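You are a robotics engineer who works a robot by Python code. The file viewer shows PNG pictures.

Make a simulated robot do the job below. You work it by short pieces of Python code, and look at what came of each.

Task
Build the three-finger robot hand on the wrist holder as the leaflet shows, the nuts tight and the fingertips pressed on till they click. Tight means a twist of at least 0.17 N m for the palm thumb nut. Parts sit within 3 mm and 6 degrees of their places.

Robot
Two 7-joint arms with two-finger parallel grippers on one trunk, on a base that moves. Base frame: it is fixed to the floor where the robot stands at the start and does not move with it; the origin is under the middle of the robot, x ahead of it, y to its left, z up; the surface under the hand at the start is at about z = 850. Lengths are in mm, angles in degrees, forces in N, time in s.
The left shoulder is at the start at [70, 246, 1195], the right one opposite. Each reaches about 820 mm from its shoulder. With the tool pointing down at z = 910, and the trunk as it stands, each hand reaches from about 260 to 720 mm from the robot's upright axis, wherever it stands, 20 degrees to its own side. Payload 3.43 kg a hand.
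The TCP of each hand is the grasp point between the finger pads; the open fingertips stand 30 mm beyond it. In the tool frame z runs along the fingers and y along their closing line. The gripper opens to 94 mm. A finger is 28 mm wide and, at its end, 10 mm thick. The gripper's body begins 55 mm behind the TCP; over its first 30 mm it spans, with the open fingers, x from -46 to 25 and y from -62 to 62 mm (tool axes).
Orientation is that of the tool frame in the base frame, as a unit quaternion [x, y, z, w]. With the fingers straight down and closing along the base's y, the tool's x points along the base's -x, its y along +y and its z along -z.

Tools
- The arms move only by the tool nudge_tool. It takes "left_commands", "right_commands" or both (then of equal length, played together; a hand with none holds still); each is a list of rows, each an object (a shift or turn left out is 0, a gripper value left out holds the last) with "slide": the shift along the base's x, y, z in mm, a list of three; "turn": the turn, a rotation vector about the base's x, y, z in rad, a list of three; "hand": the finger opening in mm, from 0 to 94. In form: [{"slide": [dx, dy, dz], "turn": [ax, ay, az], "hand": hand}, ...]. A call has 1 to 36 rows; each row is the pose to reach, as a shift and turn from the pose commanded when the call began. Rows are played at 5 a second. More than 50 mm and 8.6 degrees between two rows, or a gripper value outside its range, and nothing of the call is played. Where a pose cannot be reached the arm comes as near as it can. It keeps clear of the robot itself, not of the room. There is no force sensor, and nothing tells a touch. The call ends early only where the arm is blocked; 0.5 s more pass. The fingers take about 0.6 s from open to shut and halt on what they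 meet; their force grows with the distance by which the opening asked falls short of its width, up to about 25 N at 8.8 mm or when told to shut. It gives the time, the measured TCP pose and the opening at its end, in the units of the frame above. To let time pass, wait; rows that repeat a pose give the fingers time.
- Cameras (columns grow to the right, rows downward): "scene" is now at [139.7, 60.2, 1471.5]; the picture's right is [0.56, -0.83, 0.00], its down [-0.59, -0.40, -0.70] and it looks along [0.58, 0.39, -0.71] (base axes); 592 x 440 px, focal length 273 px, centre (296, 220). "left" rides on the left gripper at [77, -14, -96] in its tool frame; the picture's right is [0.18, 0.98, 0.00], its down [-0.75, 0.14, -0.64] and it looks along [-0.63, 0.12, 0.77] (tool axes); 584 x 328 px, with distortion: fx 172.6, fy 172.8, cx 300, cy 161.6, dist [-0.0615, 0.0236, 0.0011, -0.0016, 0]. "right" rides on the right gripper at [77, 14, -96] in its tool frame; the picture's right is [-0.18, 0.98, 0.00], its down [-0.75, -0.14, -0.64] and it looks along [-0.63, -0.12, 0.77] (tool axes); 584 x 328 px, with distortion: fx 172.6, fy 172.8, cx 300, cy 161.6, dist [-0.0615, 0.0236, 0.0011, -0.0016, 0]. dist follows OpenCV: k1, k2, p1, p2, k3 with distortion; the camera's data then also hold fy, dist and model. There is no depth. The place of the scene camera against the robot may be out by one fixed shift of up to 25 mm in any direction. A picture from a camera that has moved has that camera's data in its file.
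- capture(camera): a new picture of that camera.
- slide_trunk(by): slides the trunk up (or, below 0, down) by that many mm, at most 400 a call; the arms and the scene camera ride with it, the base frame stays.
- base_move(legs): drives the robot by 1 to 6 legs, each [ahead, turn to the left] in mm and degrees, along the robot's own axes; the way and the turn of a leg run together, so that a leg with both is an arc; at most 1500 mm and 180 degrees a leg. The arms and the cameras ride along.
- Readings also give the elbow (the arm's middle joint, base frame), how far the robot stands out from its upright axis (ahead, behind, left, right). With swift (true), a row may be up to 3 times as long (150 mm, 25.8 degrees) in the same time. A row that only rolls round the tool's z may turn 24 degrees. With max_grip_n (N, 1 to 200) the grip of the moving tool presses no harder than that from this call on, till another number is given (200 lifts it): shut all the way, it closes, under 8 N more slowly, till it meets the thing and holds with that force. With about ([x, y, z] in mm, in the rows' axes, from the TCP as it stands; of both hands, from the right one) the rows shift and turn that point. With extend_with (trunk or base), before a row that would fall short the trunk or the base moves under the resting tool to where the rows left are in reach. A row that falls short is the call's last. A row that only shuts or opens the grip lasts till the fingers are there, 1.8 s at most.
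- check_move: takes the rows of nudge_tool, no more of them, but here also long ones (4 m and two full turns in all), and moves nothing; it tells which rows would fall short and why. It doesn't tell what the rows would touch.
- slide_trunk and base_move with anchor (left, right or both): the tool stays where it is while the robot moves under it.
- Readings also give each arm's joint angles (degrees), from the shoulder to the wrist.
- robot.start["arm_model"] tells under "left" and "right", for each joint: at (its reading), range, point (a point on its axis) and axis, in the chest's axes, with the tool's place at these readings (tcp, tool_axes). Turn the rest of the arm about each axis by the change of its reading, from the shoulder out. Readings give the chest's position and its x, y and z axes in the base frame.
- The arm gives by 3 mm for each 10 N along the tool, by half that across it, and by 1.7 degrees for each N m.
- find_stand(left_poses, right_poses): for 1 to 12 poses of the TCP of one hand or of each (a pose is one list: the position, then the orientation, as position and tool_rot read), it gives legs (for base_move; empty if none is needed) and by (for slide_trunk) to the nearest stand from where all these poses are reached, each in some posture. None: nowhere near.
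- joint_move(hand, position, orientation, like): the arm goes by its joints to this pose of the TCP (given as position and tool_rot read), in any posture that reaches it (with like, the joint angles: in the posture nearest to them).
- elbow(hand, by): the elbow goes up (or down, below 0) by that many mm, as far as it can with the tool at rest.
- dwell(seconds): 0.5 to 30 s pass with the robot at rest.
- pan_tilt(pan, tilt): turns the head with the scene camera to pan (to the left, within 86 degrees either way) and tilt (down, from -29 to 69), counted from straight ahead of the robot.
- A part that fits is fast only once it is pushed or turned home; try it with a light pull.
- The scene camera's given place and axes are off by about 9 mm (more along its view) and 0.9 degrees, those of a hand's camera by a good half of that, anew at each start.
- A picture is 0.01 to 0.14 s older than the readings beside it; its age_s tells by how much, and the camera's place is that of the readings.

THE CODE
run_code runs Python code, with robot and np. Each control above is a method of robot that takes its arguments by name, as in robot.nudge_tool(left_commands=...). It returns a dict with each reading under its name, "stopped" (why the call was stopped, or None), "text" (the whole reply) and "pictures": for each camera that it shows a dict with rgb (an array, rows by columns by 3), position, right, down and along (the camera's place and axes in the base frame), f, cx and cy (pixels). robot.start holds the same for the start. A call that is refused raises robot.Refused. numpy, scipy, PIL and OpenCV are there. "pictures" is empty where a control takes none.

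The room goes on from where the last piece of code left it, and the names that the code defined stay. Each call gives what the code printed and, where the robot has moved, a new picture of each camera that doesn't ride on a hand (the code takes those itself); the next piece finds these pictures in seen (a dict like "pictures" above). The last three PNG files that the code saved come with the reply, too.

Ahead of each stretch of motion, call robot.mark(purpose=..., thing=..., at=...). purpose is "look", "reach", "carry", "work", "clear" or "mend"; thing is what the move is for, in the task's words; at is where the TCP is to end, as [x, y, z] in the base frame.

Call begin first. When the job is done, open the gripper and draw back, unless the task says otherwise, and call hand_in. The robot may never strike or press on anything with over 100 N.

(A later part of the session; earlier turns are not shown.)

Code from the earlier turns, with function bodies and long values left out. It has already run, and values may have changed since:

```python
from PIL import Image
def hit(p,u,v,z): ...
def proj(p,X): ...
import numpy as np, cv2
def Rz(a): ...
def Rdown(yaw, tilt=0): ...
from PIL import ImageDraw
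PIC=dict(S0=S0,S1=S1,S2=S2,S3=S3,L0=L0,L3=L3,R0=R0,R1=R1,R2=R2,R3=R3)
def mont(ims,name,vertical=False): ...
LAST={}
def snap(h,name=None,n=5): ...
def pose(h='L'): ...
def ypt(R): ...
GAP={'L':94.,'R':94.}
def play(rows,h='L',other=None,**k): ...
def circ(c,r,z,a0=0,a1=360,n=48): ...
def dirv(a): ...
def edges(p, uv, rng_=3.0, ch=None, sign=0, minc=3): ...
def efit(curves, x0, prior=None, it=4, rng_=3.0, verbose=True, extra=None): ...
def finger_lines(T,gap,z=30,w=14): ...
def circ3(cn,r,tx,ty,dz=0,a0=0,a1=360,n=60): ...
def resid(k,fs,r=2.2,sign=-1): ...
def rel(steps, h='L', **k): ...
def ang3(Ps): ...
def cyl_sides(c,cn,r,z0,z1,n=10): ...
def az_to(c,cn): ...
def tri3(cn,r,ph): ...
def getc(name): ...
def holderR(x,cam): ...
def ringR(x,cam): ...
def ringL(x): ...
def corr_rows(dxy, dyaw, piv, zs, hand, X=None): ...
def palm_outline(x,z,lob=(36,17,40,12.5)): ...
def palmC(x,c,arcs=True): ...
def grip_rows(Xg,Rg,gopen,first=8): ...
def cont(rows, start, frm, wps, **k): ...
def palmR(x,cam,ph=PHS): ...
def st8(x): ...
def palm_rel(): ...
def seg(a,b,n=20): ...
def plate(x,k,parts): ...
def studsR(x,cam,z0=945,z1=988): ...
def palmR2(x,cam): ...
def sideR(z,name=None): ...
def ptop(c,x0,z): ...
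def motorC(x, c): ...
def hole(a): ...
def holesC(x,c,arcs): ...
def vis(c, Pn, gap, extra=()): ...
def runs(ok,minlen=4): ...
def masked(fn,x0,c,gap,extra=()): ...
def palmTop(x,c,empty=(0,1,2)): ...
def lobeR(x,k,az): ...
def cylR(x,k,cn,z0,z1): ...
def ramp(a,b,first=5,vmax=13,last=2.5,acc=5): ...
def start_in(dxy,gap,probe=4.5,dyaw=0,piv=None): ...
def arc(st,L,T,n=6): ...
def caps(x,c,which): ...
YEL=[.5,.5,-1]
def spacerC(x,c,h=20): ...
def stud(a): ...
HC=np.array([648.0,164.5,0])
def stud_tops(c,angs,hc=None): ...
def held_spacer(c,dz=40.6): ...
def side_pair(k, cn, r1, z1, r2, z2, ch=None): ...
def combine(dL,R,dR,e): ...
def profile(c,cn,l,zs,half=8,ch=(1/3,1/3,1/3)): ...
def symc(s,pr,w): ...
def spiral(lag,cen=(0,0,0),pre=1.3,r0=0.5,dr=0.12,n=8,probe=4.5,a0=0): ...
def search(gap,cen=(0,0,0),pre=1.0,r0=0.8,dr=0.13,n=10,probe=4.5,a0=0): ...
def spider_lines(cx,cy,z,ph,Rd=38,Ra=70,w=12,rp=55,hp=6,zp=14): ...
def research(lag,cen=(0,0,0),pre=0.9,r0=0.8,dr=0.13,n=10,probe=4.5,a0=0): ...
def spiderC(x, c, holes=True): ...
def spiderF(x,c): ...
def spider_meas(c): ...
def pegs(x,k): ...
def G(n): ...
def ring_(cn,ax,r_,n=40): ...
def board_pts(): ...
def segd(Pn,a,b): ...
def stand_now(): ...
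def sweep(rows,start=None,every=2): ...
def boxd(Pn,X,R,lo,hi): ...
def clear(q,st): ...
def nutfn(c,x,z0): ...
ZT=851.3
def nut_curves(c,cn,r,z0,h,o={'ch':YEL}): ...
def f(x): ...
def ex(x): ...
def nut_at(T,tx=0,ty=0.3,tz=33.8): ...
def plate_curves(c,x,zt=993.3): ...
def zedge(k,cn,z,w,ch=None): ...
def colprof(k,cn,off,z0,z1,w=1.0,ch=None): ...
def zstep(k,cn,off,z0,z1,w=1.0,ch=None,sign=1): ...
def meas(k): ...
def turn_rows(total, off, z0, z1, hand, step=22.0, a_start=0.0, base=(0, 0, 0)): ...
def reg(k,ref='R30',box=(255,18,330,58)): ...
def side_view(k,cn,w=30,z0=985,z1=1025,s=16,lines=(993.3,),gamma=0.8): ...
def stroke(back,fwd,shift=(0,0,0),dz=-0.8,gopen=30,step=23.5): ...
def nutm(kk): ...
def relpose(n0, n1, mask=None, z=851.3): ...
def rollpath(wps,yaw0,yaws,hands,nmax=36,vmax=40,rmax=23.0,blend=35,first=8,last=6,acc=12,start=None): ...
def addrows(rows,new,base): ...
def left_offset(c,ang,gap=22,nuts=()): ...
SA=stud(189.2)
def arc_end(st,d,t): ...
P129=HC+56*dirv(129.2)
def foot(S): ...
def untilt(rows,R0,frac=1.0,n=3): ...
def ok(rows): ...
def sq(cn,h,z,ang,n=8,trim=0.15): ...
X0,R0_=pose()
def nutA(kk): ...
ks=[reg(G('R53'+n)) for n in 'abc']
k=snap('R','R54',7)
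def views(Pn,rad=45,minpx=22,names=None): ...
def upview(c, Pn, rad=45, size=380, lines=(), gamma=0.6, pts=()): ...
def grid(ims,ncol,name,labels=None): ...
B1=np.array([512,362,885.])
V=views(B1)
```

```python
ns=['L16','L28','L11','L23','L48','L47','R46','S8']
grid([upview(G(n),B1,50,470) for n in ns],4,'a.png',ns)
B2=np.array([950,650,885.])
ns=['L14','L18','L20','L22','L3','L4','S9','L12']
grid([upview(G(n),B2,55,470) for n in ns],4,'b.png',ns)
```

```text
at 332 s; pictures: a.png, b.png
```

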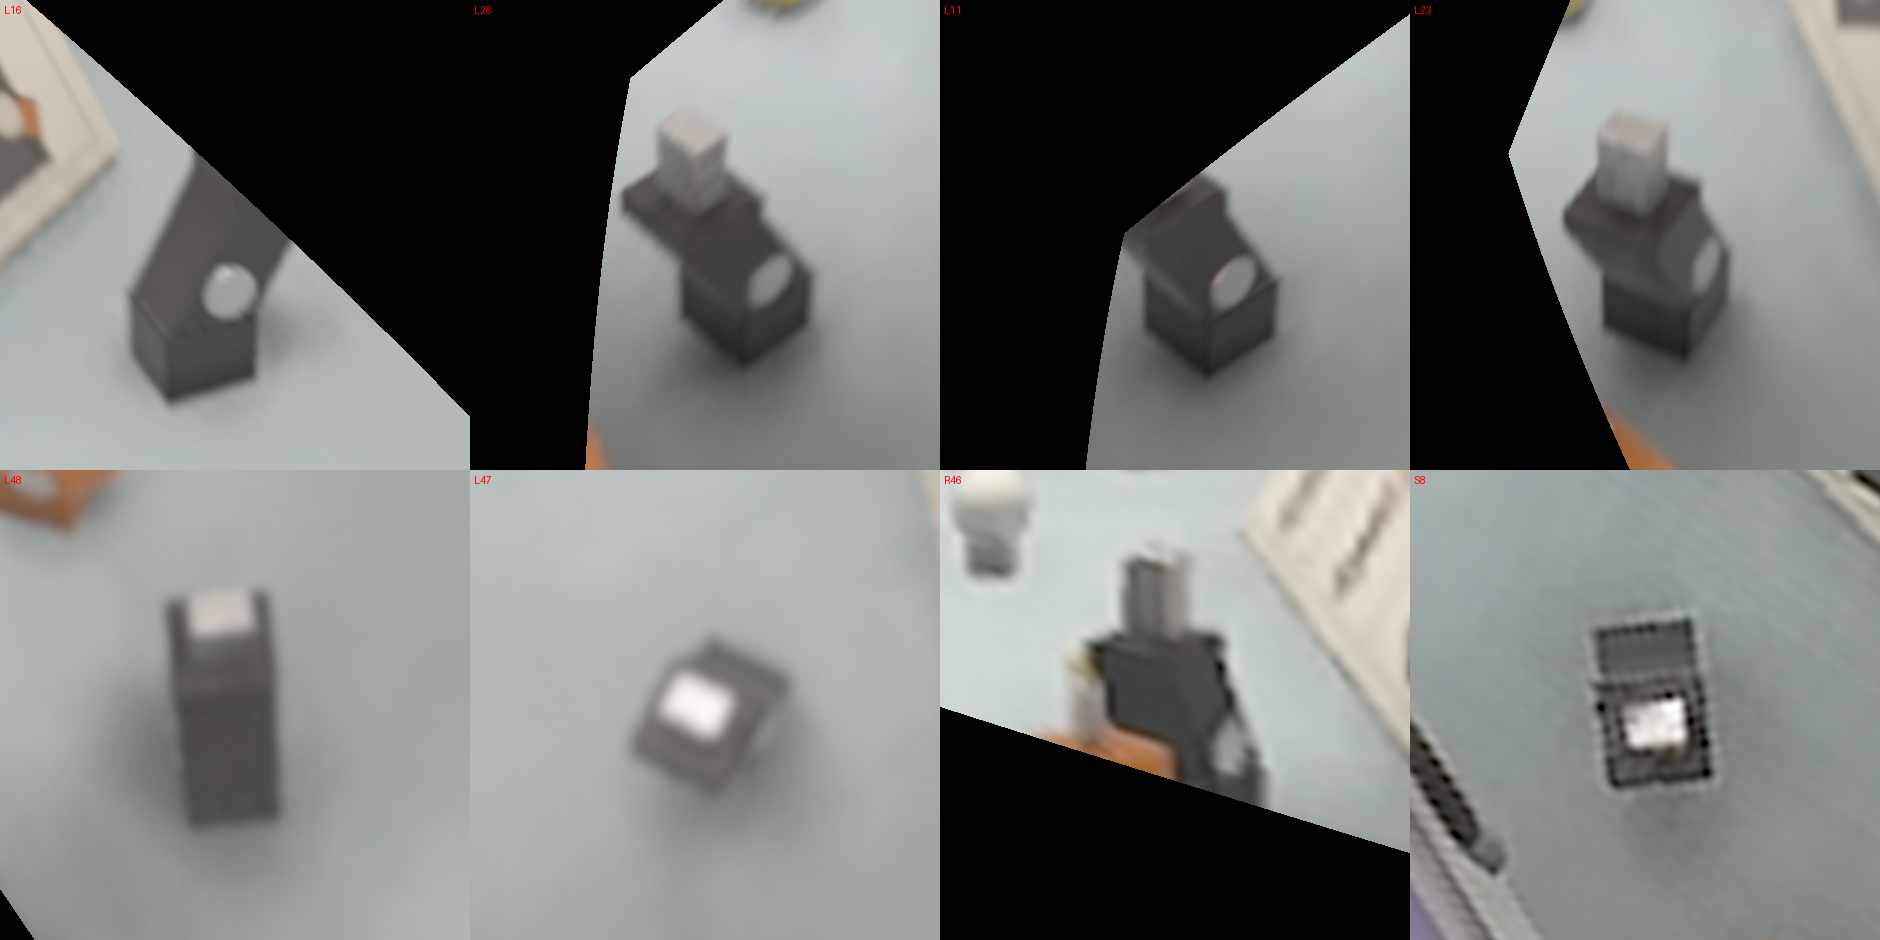

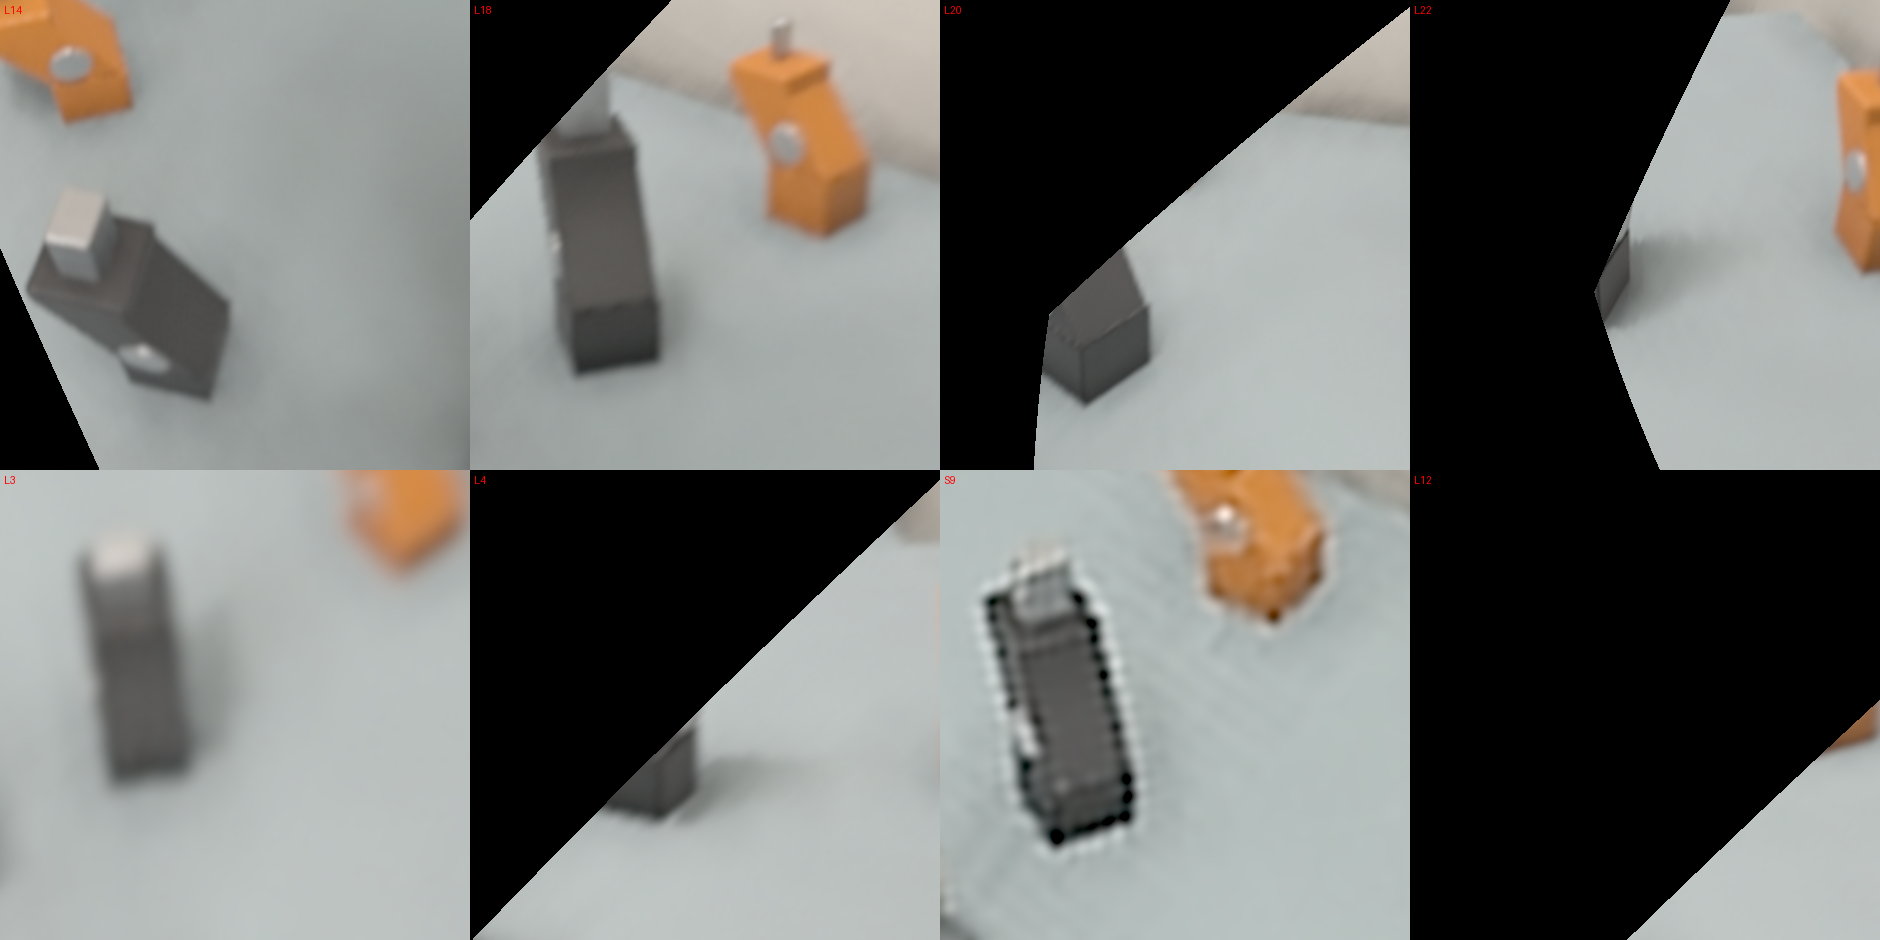

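```python
def prism(prof,w):
    # convex prism: profile (u,z) counter-clockwise, extruded over v in [-w,w] -> (vertices, faces as (normal,d), edges (i,j,f1,f2))
    prof=np.array(prof,float); n=len(prof)
    V=np.array([[u,s*w,z] for s in (-1,1) for u,z in prof]); F=[]
    for i in range(n):
        d=prof[(i+1)%n]-prof[i]; nn=np.array([d[1],0,-d[0]])/np.linalg.norm(d); F.append(np.r_[nn,nn@V[i]])
    F+= [np.array([0,-1,0,w]),np.array([0,1,0,w])]
    E=[(i,(i+1)%n,i,n) for i in range(n)]+[(n+i,n+(i+1)%n,i,n+1) for i in range(n)]+[(i,n+i,(i-1)%n,i) for i in range(n)]
    return V,np.array(F),E
def rect(u0,u1,z0,z1): return [(u0,z0),(u1,z0),(u1,z1),(u0,z1)]
def part_solids(m,peg=True):
    a,w,hb,h1,h2,s,pu,pw,h3,ps=m
    S=[prism(rect(-a,a,0,hb),w),prism([(-a,hb),(a,hb),(a+s,h1),(-a+s,h1)],w),prism(rect(s-a,s+a,h1,h2),w)]
    if peg: S.append(prism(rect(ps-pu,ps+pu,h2,h3),pw))
    return S
def hitsolid(o,Pn,F,tmax=1e9,eps=0.05):
    d=Pn-o; num=F[:,3]-eps-F[:,:3]@o; den=d@F[:,:3].T
    with np.errstate(divide='ignore',invalid='ignore'): t=num/den
    tn=np.where(den<0,t,-1e9).max(1); tf=np.where(den>0,t,1e9).min(1)
    return (tn<tf)&(tn<tmax)&(tf>0)
def sil_select(c,S,O,Rm,step=1.6,trim=1.5,gap=None,inner=(3,),skip=None,extra=()):
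    o=Rm.T@(c['position']-O); sel=[]; H_,W_=c['rgb'].shape[:2]
    for si,(V,F,E) in enumerate(S):
        fr=(F[:,:3]@o-F[:,3])>0
        for (i,j,f1,f2) in E:
            if fr[f1]==fr[f2]: continue
            L=np.linalg.norm(V[j]-V[i])
            if L<2*trim+2: continue
            t=np.linspace(trim/L,1-trim/L,max(4,int(L/step))); Pn=V[i]+t[:,None]*(V[j]-V[i]); okk=np.ones(len(t),bool)
            cen=V.mean(0); vdir=Pn-o; nn=np.cross(V[j]-V[i],vdir); nn/=np.linalg.norm(nn,axis=1)[:,None]; nn*=np.sign(((Pn-cen)*nn).sum(1))[:,None]
            for sj,(V2,F2,E2) in enumerate(S):
                if sj==si: continue
                okk&=~hitsolid(o,Pn,F2,0.999)
                if si not in inner: okk&=~hitsolid(o,Pn+0.6*nn,F2)
            Pw=Pn@Rm.T+O; uv=proj(c,Pw); okk&=(uv[:,0]>4)&(uv[:,0]<W_-5)&(uv[:,1]>4)&(uv[:,1]<H_-5)
            if gap is not None: okk&=vis(c,Pw,gap,extra)
            if skip is not None: okk&=~skip(Pn,Pw)
            for s_ in runs(okk):
                if len(t[s_])>=3: sel.append((si,i,j,t[s_]))
    return sel
def sil_curves(sel,S,O,Rm): return [(S[si][0][i]+t[:,None]*(S[si][0][j]-S[si][0][i]))@Rm.T+O for si,i,j,t in sel]
def wire(S,O,Rm,c=None):
    out=[]
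    for V,F,E in S:
        for i,j,f1,f2 in E:
            Pn=seg(V[i],V[j],12); okk=np.ones(12,bool)
            if c is not None:
                o=Rm.T@(c['position']-O)
                for V2,F2,E2 in S: okk&=~hitsolid(o,Pn,F2,0.995)
            out+=[Pn[s_]@Rm.T+O for s_ in runs(okk) if len(Pn[s_])>1]
    return out
MB=np.array([11,10.5,18,48,53,20,5,6,69,20.]); pb=np.array([520.5,371,238.])
ns=['L16','L28','L11','L23','L48','L47','L25','S8']
grid([upview(G(n),B1,50,470,lines=wire(part_solids(MB),np.r_[pb[:2],ZT],Rz(pb[2]),G(n))) for n in ns],4,'a.png',ns)
```

```text
at 332 s; pictures: a.png
```

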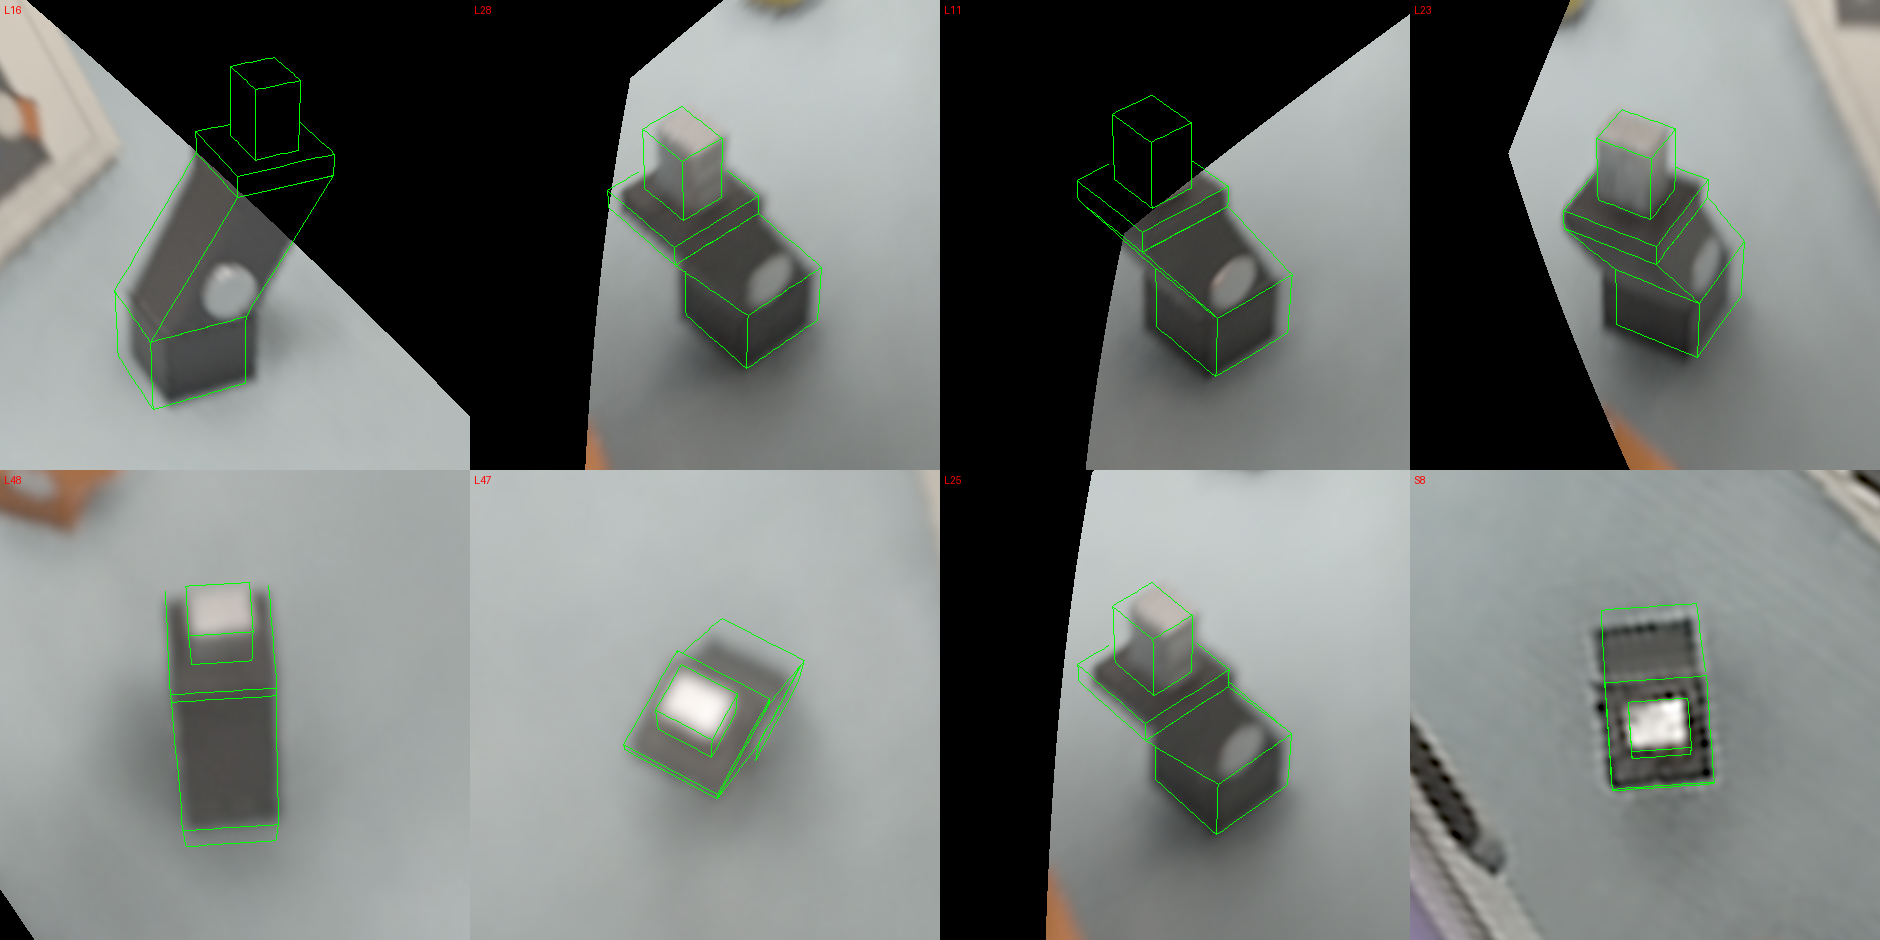

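```python
def fit_parts(items,m0,mprior,solids=part_solids,rounds=3,rng=(3,2,1.5),offp=1.2,chs=None,inner=(3,),skip=None):
    # items: list of (pose[x,y,yaw], [picture names]); every picture gets its own small offset
    m=np.array(m0,float); poses=[np.array(p,float) for p,_ in items]; offs=[np.zeros((len(ns),3)) for _,ns in items]; nm=len(m)
    for rd in range(rounds):
        S=solids(m); sels=[[sil_select(G(n),S,np.r_[p[:2],ZT]+o[j],Rz(p[2]),gap=40 if n[0]=='L' else None,inner=inner,skip=skip) for j,n in enumerate(ns)] for p,o,(_,ns) in zip(poses,offs,items)]
        def unpack(x):
            i=nm; P_=[];O_=[]
            for _,ns in items: P_.append(x[i:i+3]); O_.append(x[i+3:i+3+3*len(ns)].reshape(-1,3)); i+=3+3*len(ns)
            return x[:nm],P_,O_
        cams=[[G(n) for n in ns] for _,ns in items]
        def curves(x):
            m_,P_,O_=unpack(x); S=solids(m_); out=[]
            for p,o,cs_,sl in zip(P_,O_,cams,sels):
                for j,c_ in enumerate(cs_): out+=[(c_,l,({'ch':chs} if (chs is not None and s_[0] not in inner) else {})) for l,s_ in zip(sil_curves(sl[j],S,np.r_[p[:2],ZT]+o[j],Rz(p[2])),sl[j])]
            return out
        x0=np.concatenate([m]+[np.r_[p,o.ravel()] for p,o in zip(poses,offs)])
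        pr=np.concatenate([mprior]+[np.r_[10,10,10,np.full(o.size,50)] for o in offs])
        ex=lambda x:np.concatenate([o.ravel()/offp for o in unpack(x)[2]])
        x=efit(curves,x0,prior=pr,rng_=rng[rd],it=2,verbose=False,extra=ex); m,poses,offs=unpack(x)
    return m,poses,offs
im=upview(G('L14'),B2,55,470); pt=hit(G('L14'),*im.back(80,215),920.3); print(pt)
pb2=np.r_[pt[:2]-17*dirv(64)[:2],64]
MB=np.array([10.5,10,17,48,53,17,4.7,5.7,69,17.])
items=[(np.array([518.8,368.8,238.]),['L16','L28','L11','L23','L48','L47','L25','L30']),(pb2,['L14','L18','L20','L3'])]
MB,ps,os_=fit_parts(items,MB,np.full(10,3.)); print(MB.round(2),[p.round(1) for p in ps]); print(np.vstack(os_).round(1))
ims=[]
for p,o,(_,ns) in zip(ps,os_,items):
    for j,n in enumerate(ns): ims.append(upview(G(n),np.r_[p[:2]+8*dirv(p[2])[:2],887],48,400,lines=wire(part_solids(MB),np.r_[p[:2],ZT]+o[j],Rz(p[2]),G(n))))
grid(ims,4,'a.png')
```

```text
[940.19933835 680.40743009 920.3       ]
[10.52 10.4  18.09 46.36 51.72 16.14  4.01  5.66 69.13 15.82] [array([518.8, 368.4, 238.8]), array([933.7, 666.3,  68.2])]
[[ 0.5 -0.3 -0.9]
 [ 0.8  0.5  0.5]
 [-0.2 -1.1  1.4]
 [-1.3  0.4  0.1]
 [-0.4  0.   1.2]
 [-0.6 -0.8 -1.1]
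 [ 0.8  1.9 -1.2]
 [ 0.2 -0.1  1.1]
 [ 0.9  0.2 -0.7]
 [-1.8 -0.4  2. ]
 [ 0.3 -0.2  0.8]
 [ 0.   0.3 -0.5]]
at 332 s; pictures: a.png
```

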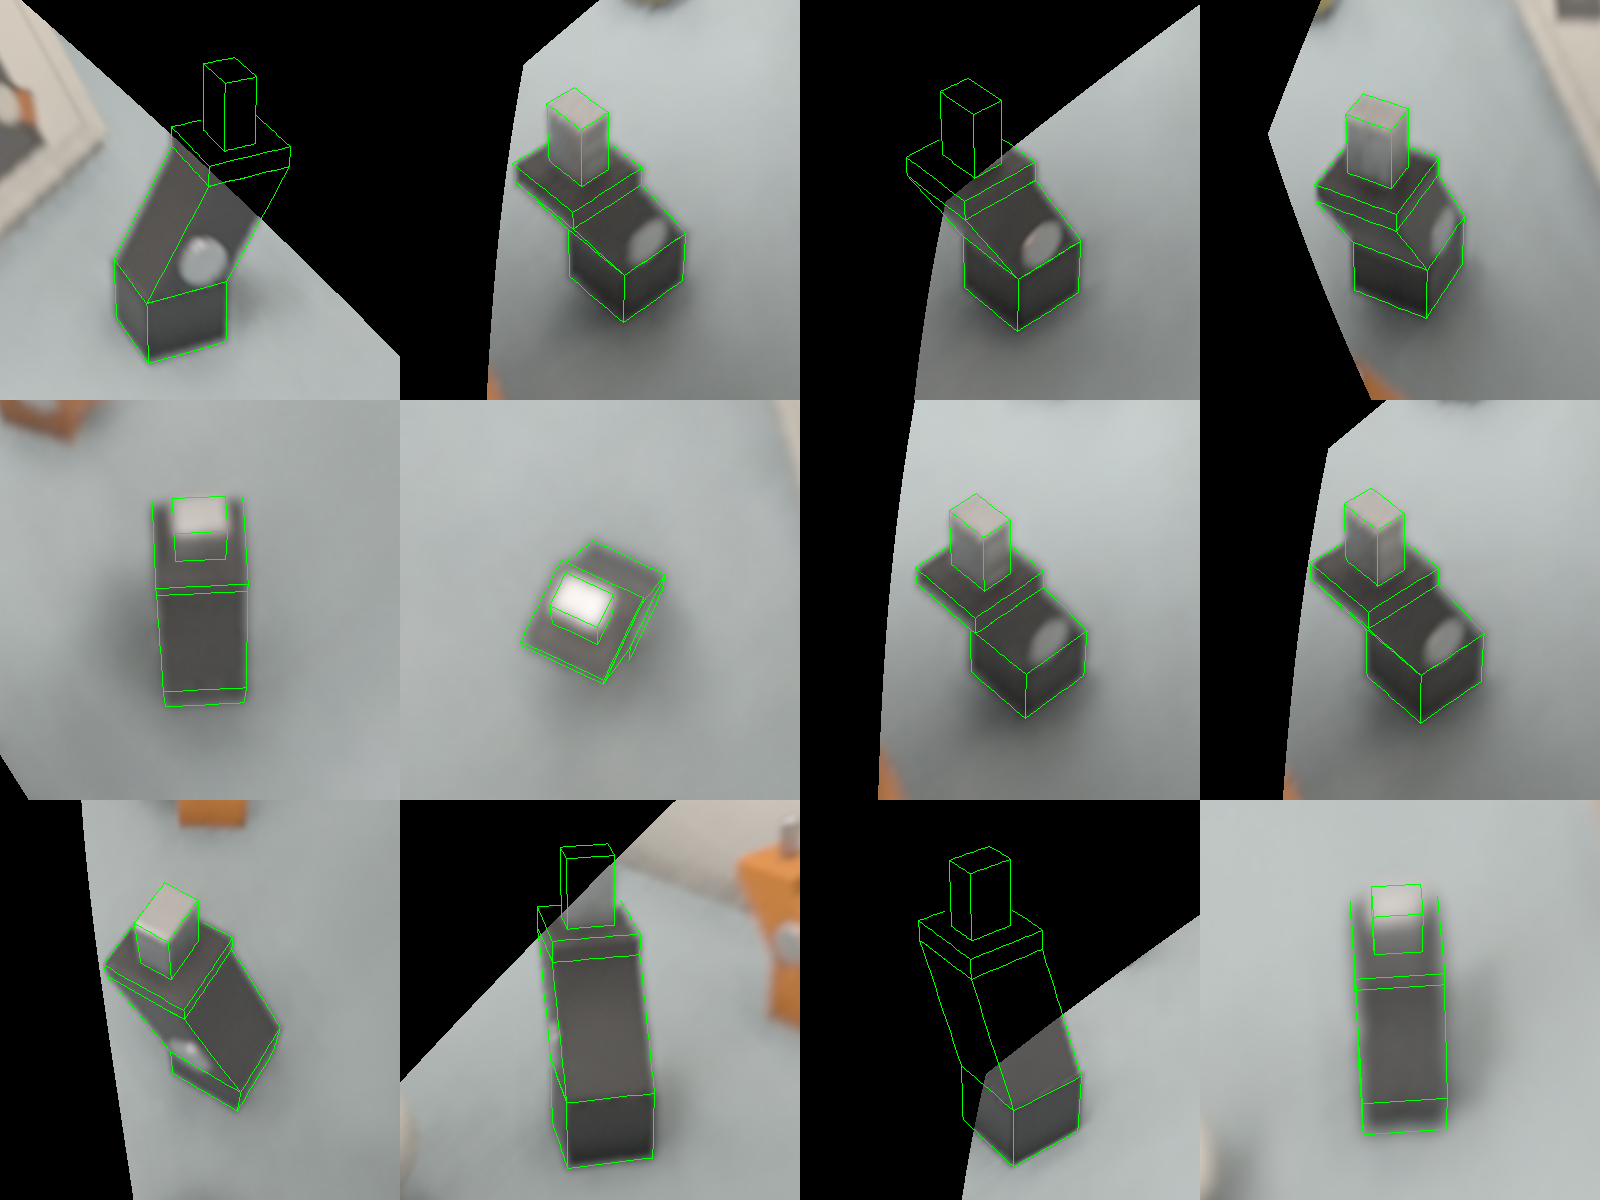

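```python
PB1,PB2=ps
robot.mark(purpose='work',thing='third gold thumb nut',at=[616,159,1028])
rows=stroke(265,195,shift=[0,0,0.4],dz=-0.4,step=23.9)
X,R=play(rows)
for i,a in enumerate((-8,-8,-8)):
    X,R=rel([([0,0,0],0,[0,0,a])])
print('commanded 147.95 139.95 131.95 123.95')
k=snap('R','R55',7); print(nutA(reg(k))); c=snap('L','L55',3)
side_view(reg(k),HC,w=75,z0=975,z1=1030,s=12,lines=()).save('a.png')
```

```text
t 338.5 stopped None | TCP [ 615.89  158.15 1029.81] (147.94, [0.11, 0.11]) gap 22.0 | q [80.0, 0.0, 94.5, 76.1, -64.2, -112.4, -93.9] elbow [537.2, 484.3, 1213.6] chest [161.6, 307.4, 1261.7]
t 339.0 stopped None | TCP [ 615.75  158.53 1029.82] (140.13, [0.22, 0.13]) gap 21.8 | q [79.6, 0.1, 94.9, 76.3, -64.5, -112.7, -101.5] elbow [539.2, 487.2, 1208.7] chest [161.4, 307.3, 1261.6]
t 339.7 stopped None | TCP [ 616.25  158.58 1028.97] (132.4, [0.18, 0.08]) gap 21.4 | q [78.6, 0.0, 96.4, 76.4, -64.9, -114.5, -108.5] elbow [535.0, 486.5, 1204.8] chest [163.3, 307.2, 1260.2]
t 340.3 stopped None | TCP [ 615.66  160.49 1028.97] (124.3, [0.15, 0.11]) gap 21.7 | q [78.3, -0.1, 96.8, 76.4, -65.1, -114.9, -116.4] elbow [537.5, 484.9, 1206.2] chest [163.6, 307.1, 1260.2]
commanded 147.95 139.95 131.95 123.95
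[1005.63  992.38  992.27  999.06]
at 340 s; pictures: scene, a.png
```

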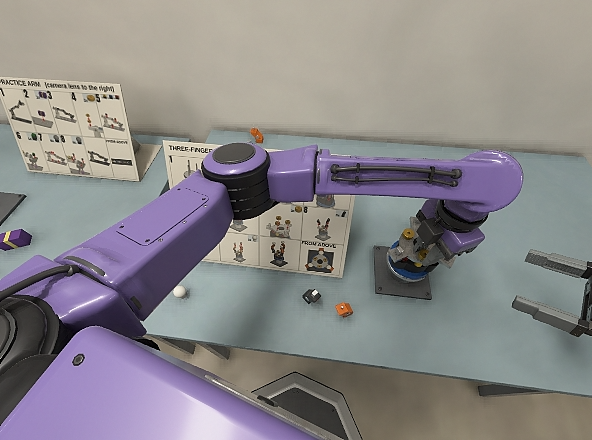

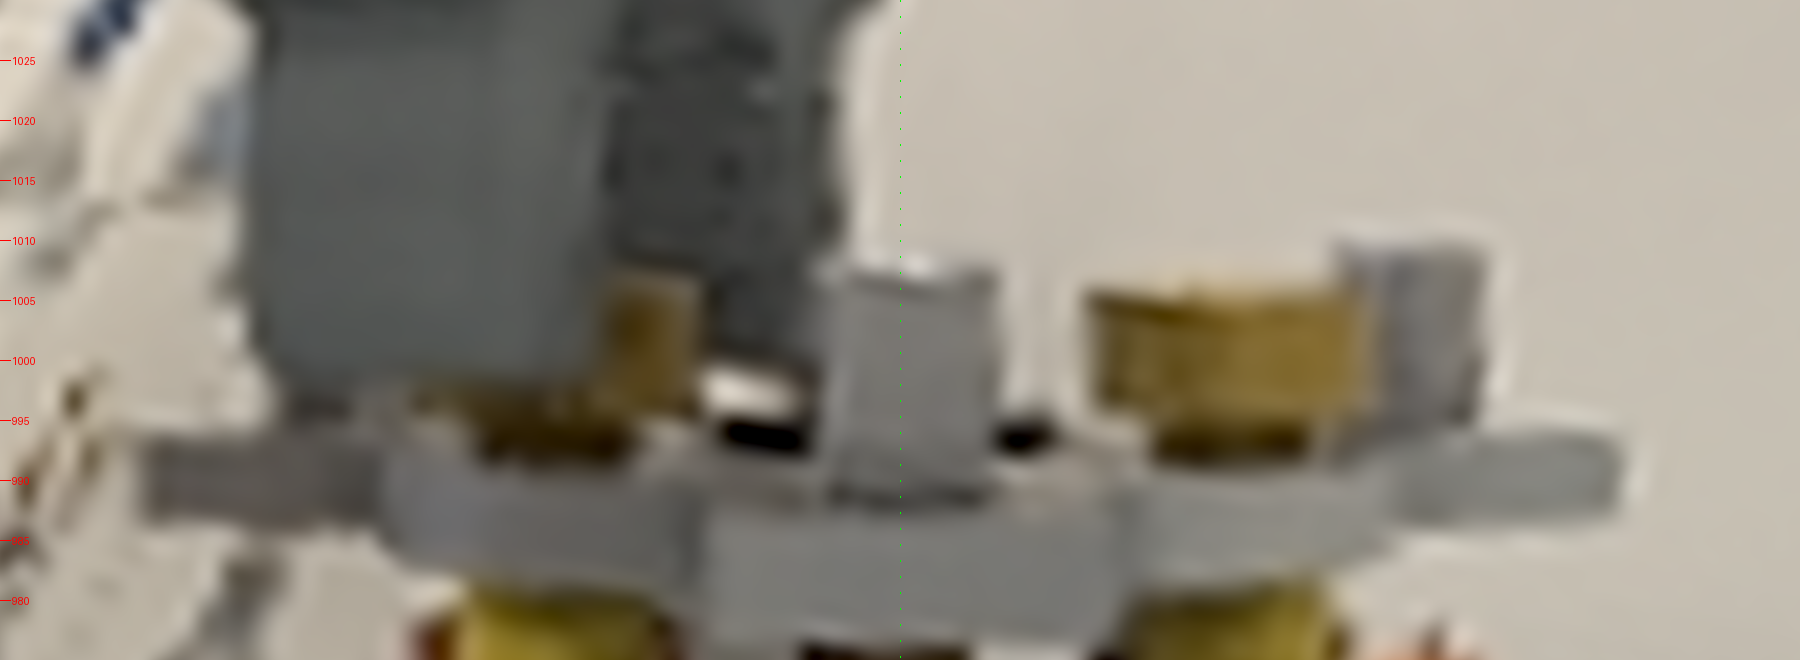

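```python
X0,R0_=pose(); y0=ypt(R0_)[0]-0.35-360; yp=PB1[2]-360
UG=11.; Gb=PB1[:2]+UG*dirv(PB1[2])[:2]
rows=[dict(slide=[0,0,0],hand=32)]+rollpath([X0,X0+[0,0,28],[565,260,1056],np.r_[Gb,1005],np.r_[Gb,960]],y0,[y0,y0+14,y0+58,yp-10,yp],[32,34,42,42,42],rmax=8.3,blend=30)
print(len(rows)); sweep(rows,every=3)
def fit_one(c,p0,m,z=ZT,solids=part_solids,gap=42,chs=None,inner=(3,),free_z=0.0,rng=(3,2,1.5),skip=None,prior=(6,6,6)):
    x=np.r_[p0,0.]; S=solids(m)
    for r_ in rng:
        sel=sil_select(c,S,np.r_[x[:2],z+x[3]],Rz(x[2]),gap=gap,inner=inner,skip=skip)
        f=lambda x:[(c,l,({'ch':chs} if (chs is not None and s_[0] not in inner) else {})) for l,s_ in zip(sil_curves(sel,S,np.r_[x[:2],z+x[3]],Rz(x[2])),sel)]
        x=efit(f,x,prior=[*prior,max(free_z,1e-3)],rng_=r_,it=2,verbose=r_==rng[-1],extra=(lambda x:np.array([x[3]/max(free_z,1e-3)])))
    return x
if ok(rows):
    robot.mark(purpose='reach',thing='black root',at=[*Gb.round(0),960])
    X,R=play(rows); c=snap('L','L56',5)
    x=fit_one(c,PB1,MB,free_z=1.0)
    mont([upview(c,np.r_[Gb,887],55,700,lines=wire(part_solids(MB),np.r_[x[:2],ZT+x[3]],Rz(x[2]),c)+finger_lines(c['T'],42)),upview(c,np.r_[Gb,887],55,700)],'a.png')
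```

```text
16
0 [ 616.  160. 1029.] 32 [  78.   -0.   97.   76.  -65. -115. -116.] 0.0 {'fore': 125, 'wrist': 160, 'body': 108, 'cam': 199, 'ez': 1205}
3 [ 605.  182. 1057.] 36 [  84.    5.   94.   84.  -59. -114.  -90.] 0.0 {'fore': 138, 'wrist': 161, 'body': 119, 'cam': 158, 'ez': 1234}
6 [ 576.  238. 1056.] 40 [  88.   17.   89.  101.  -57. -109.  -63.] 0.0 {'fore': 146, 'wrist': 149, 'body': 110, 'cam': 94, 'ez': 1252}
9 [ 548.  292. 1039.] 42 [  91.   28.   84.  115.  -60. -102.  -38.] 0.0 {'fore': 152, 'wrist': 147, 'body': 132, 'cam': 84, 'ez': 1261}
12 [ 521.  345. 1012.] 42 [ 91.  38.  78. 126. -66. -97. -14.] 0.0 {'fore': 156, 'wrist': 150, 'body': 110, 'cam': 102, 'ez': 1259}
15 [513. 359. 960.] 42 [ 86.  40.  73. 126. -77. -91.   1.] 0.0 {'fore': 140, 'wrist': 129, 'body': 81, 'cam': 96, 'ez': 1235}
t 344.3 stopped None | TCP [513.3  357.49 959.7 ] (-121.21, [-0.01, 0.0]) gap 41.8 | q [84.5, 40.1, 74.2, 126.4, -77.6, -92.1, 0.7] elbow [512.7, 686.5, 1229.8] chest [162.4, 308.2, 1261.9]
fit [518.28 368.19 239.19   2.44] med|r| px 0.16 n 156
at 344 s; pictures: scene, a.png
```

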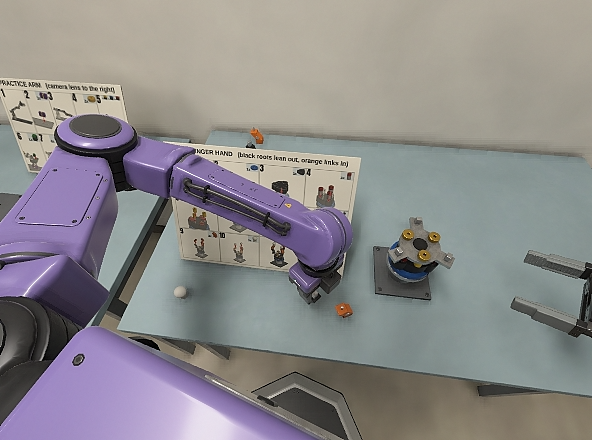

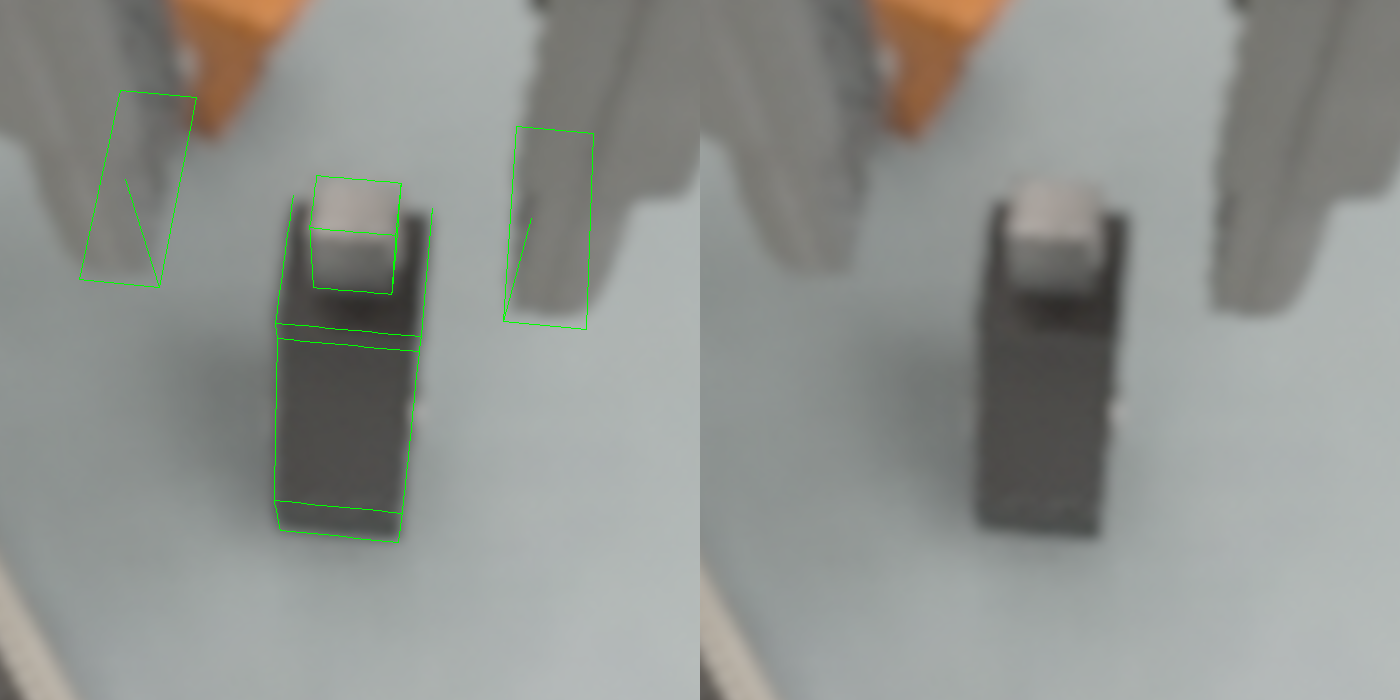

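```python
def pick_place_rows(pp,ug,zg,yaw_g,via,Pt,ang,yaw_t,zt,gopen=34,rise=45,g0=None):
    # pp: part pose (x,y,lean); grip ug along the lean at TCP height zg; put its base centre over Pt with lean ang at TCP height zt
    X0,R0_=pose(); y0=ypt(R0_)[0]; y0+=360*round((yaw_g-y0)/360)
    Xg=np.r_[pp[:2]+ug*dirv(pp[2])[:2]-0.4*Rdown(yaw_g)[:2,1],zg]
    rows=rollpath([X0,np.r_[Xg[:2],X0[2]-10],Xg],y0,[y0,yaw_g,yaw_g],[g0 or GAP['L'],gopen+2,gopen],vmax=18,first=8,last=4,blend=6); rows.append(dict(rows[-1],hand=0))
    Xh=np.r_[Pt[:2]+ug*dirv(ang)[:2]-0.4*Rdown(yaw_t)[:2,1],zt]
    W_=[Xg,Xg+[0,0,rise]]+[np.array(v[:3],float) for v in via]+[Xh+[0,0,14],Xh]
    d=np.r_[0,np.cumsum(np.linalg.norm(np.diff(W_,axis=0),axis=1))]
    Y=list(yaw_g+(yaw_t-yaw_g)*np.clip((d-rise*0.5)/(d[-2]-rise*0.5),0,1)); Y[0]=yaw_g
    for i,v in enumerate(via):
        if len(v)>3: Y[2+i]=v[3]
    rows+=rollpath(W_,y0,Y,[0]*len(W_),rmax=8.3,start=X0,blend=26,last=5)
    return rows,Xh
pp=np.r_[x[:2]+0.7*dirv(x[2])[:2],x[2]]
rows,Xh=pick_place_rows(pp,11,913.5,x[2]-360,[(545,305,1035),(585,240,1090)],P129,129.2,129.2-360,1078)
print(len(rows)); sweep(rows,every=3)
if ok(rows):
    robot.mark(purpose='carry',thing='black root',at=Xh.round(0).tolist())
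    X,R=play(rows); c=snap('L','L57',5); k=snap('R','R57',7); kk=reg(k)
    O=X+R@[11,0.4,62.2]; print(O)
    Ls=wire(part_solids(MB),O,Rz(129.2),c)
    mont([upview(c,np.r_[P129[:2],1010],55,800,lines=Ls+sq(P129,5,1008.8,129.2)),side_view(kk,P129,w=40,z0=985,z1=1075,s=9,lines=(1008.8,))],'a.png')
```

```text
21
0 [512. 358. 949.] 36 [ 83.  40.  74. 126. -80. -91.   1.] 0.0 {'fore': 136, 'wrist': 125, 'body': 77, 'cam': 92, 'ez': 1226}
3 [512. 358. 913.] 34 [ 79.  39.  72. 123. -86. -88.  -0.] 0.0 {'fore': 124, 'wrist': 107, 'body': 59, 'cam': 75, 'ez': 1206}
6 [512. 358. 951.] 0 [ 83.  40.  74. 126. -79. -92.  -7.] 0.0 {'fore': 136, 'wrist': 125, 'body': 80, 'cam': 84, 'ez': 1225}
9 [528. 332. 997.] 0 [ 87.  36.  80. 123. -69. -97. -29.] 0.0 {'fore': 142, 'wrist': 138, 'body': 108, 'cam': 79, 'ez': 1242}
12 [ 546.  303. 1036.] 0 [  88.   30.   85.  117.  -61. -104.  -51.] 0.0 {'fore': 148, 'wrist': 146, 'body': 127, 'cam': 79, 'ez': 1253}
15 [ 569.  266. 1068.] 0 [  88.   23.   91.  107.  -56. -110.  -74.] 0.0 {'fore': 151, 'wrist': 150, 'body': 109, 'cam': 97, 'ez': 1255}
18 [ 595.  229. 1091.] 0 [  87.   15.   96.   96.  -53. -117.  -97.] 0.0 {'fore': 150, 'wrist': 156, 'body': 107, 'cam': 145, 'ez': 1251}
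20 [ 606.  217. 1078.] 0 [  84.   12.   97.   91.  -56. -118. -106.] 0.0 {'fore': 139, 'wrist': 148, 'body': 103, 'cam': 156, 'ez': 1237}
t 349.6 stopped None | TCP [ 606.47  218.2  1077.63] (129.13, [0.08, -0.2]) gap 21.1 | q [84.5, 12.3, 96.5, 91.9, -55.9, -117.4, -106.5] elbow [548.2, 548.4, 1241.3] chest [162.6, 308.2, 1262.3]
[ 613.1967902   209.19578833 1015.47592273]
at 350 s; pictures: scene, a.png
```

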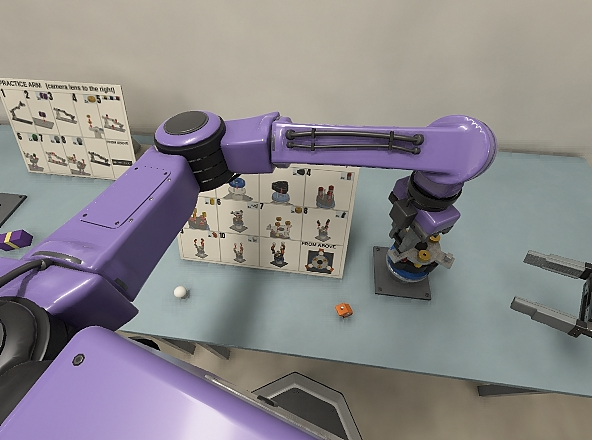

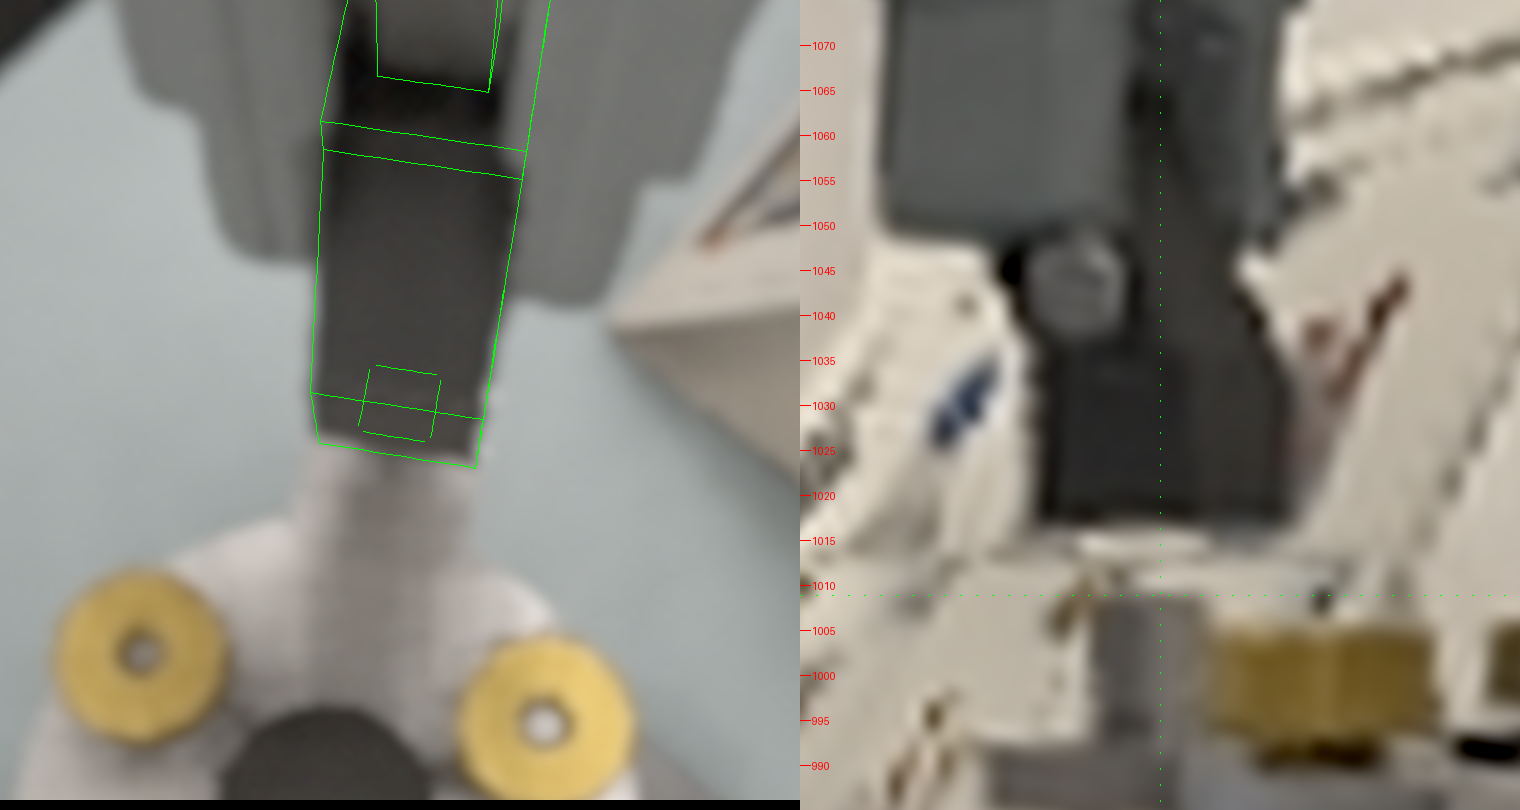

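```python
ZP=992.8
def peg_solid(pu=4,pw=6,h=16): return [prism(rect(-pu,pu,0,h),pw)]
def holder_fit(c,nuts,gap,x0=None,extra=(),dzp=1.5,pad=True,rng_=2.5,hide=None):
    # centre, turn and height of the plate from the seated nuts' top rims and the dark pad
    x0=np.array([*HC[:2],0,0.]) if x0 is None else x0
    def cur(x):
        out=[]
        for a in nuts:
            cn=x[:2]+31*dirv(a+x[2])[:2]; az=az_to(c,stud(a))
            out+=[(c,circ(cn,10.9,1006.0+x[3],az+180-105,az+180+105,28),{'ch':YEL}),(c,circ(cn,11.0,997.2+x[3],az-60,az+60,12),{'ch':YEL})]
        if pad: out.append((c,circ(x[:2],14.7,ZP+1.2+x[3],0,360,48),{}))
        return out
    sl=[]; o=c['position']; H_,W_=c['rgb'].shape[:2]
    for j,(cc,Pn,op) in enumerate(cur(x0)):
        okk=vis(c,Pn,gap,extra); uv=proj(c,Pn); okk&=(uv[:,0]>4)&(uv[:,0]<W_-5)&(uv[:,1]>4)&(uv[:,1]<H_-5)
        if hide is not None: okk&=~hide(Pn)
        if not op:
            for a in nuts:
                for zz in (997,1001,1006):
                    Q=o+((zz-o[2])/(Pn[:,2]-o[2]))[:,None]*(Pn-o); okk&=np.linalg.norm(Q[:,:2]-stud(a)[:2],axis=1)>13
        sl.append(runs(okk))
    fn=lambda x:[(k_,Pn[s_],o_) for (k_,Pn,o_),ss in zip(cur(x),sl) for s_ in ss if len(Pn[s_])>2]
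    x=efit(fn,x0,prior=[4,4,2,dzp],rng_=rng_)
    return x,[l for _,l,_ in fn(x)]
ims=[]
for n,nuts,gp in (('L46',(69.2,309.2),40),('L42',(309.2,),22),('L50',(309.2,),22),('L55',(309.2,69.2),22)):
    c=G(n); x,ls=holder_fit(c,nuts,gp,extra=[((-13,-12,18),(13,12,35))] if gp<30 else ())
    for a in (9.2,129.2,249.2):
        O=np.r_[x[:2]+56*dirv(a+x[2])[:2],ZP+x[3]]
        ims.append(upview(c,O+[0,0,8],20,320,lines=wire(peg_solid(),O,Rz(a+x[2]),c),gamma=1.0))
grid(ims,6,'a.png')
```

```text
fit [ 6.4646e+02  1.6478e+02 -4.0000e-02 -2.0000e-02] med|r| px 0.16 n 120
fit [647.37 165.25  -1.67   1.84] med|r| px 0.09 n 76
fit [6.4795e+02 1.6628e+02 1.3000e-01 3.0000e-01] med|r| px 0.08 n 35
fit [645.86 165.6   -0.76   0.79] med|r| px 0.15 n 98
at 350 s; pictures: a.png
```

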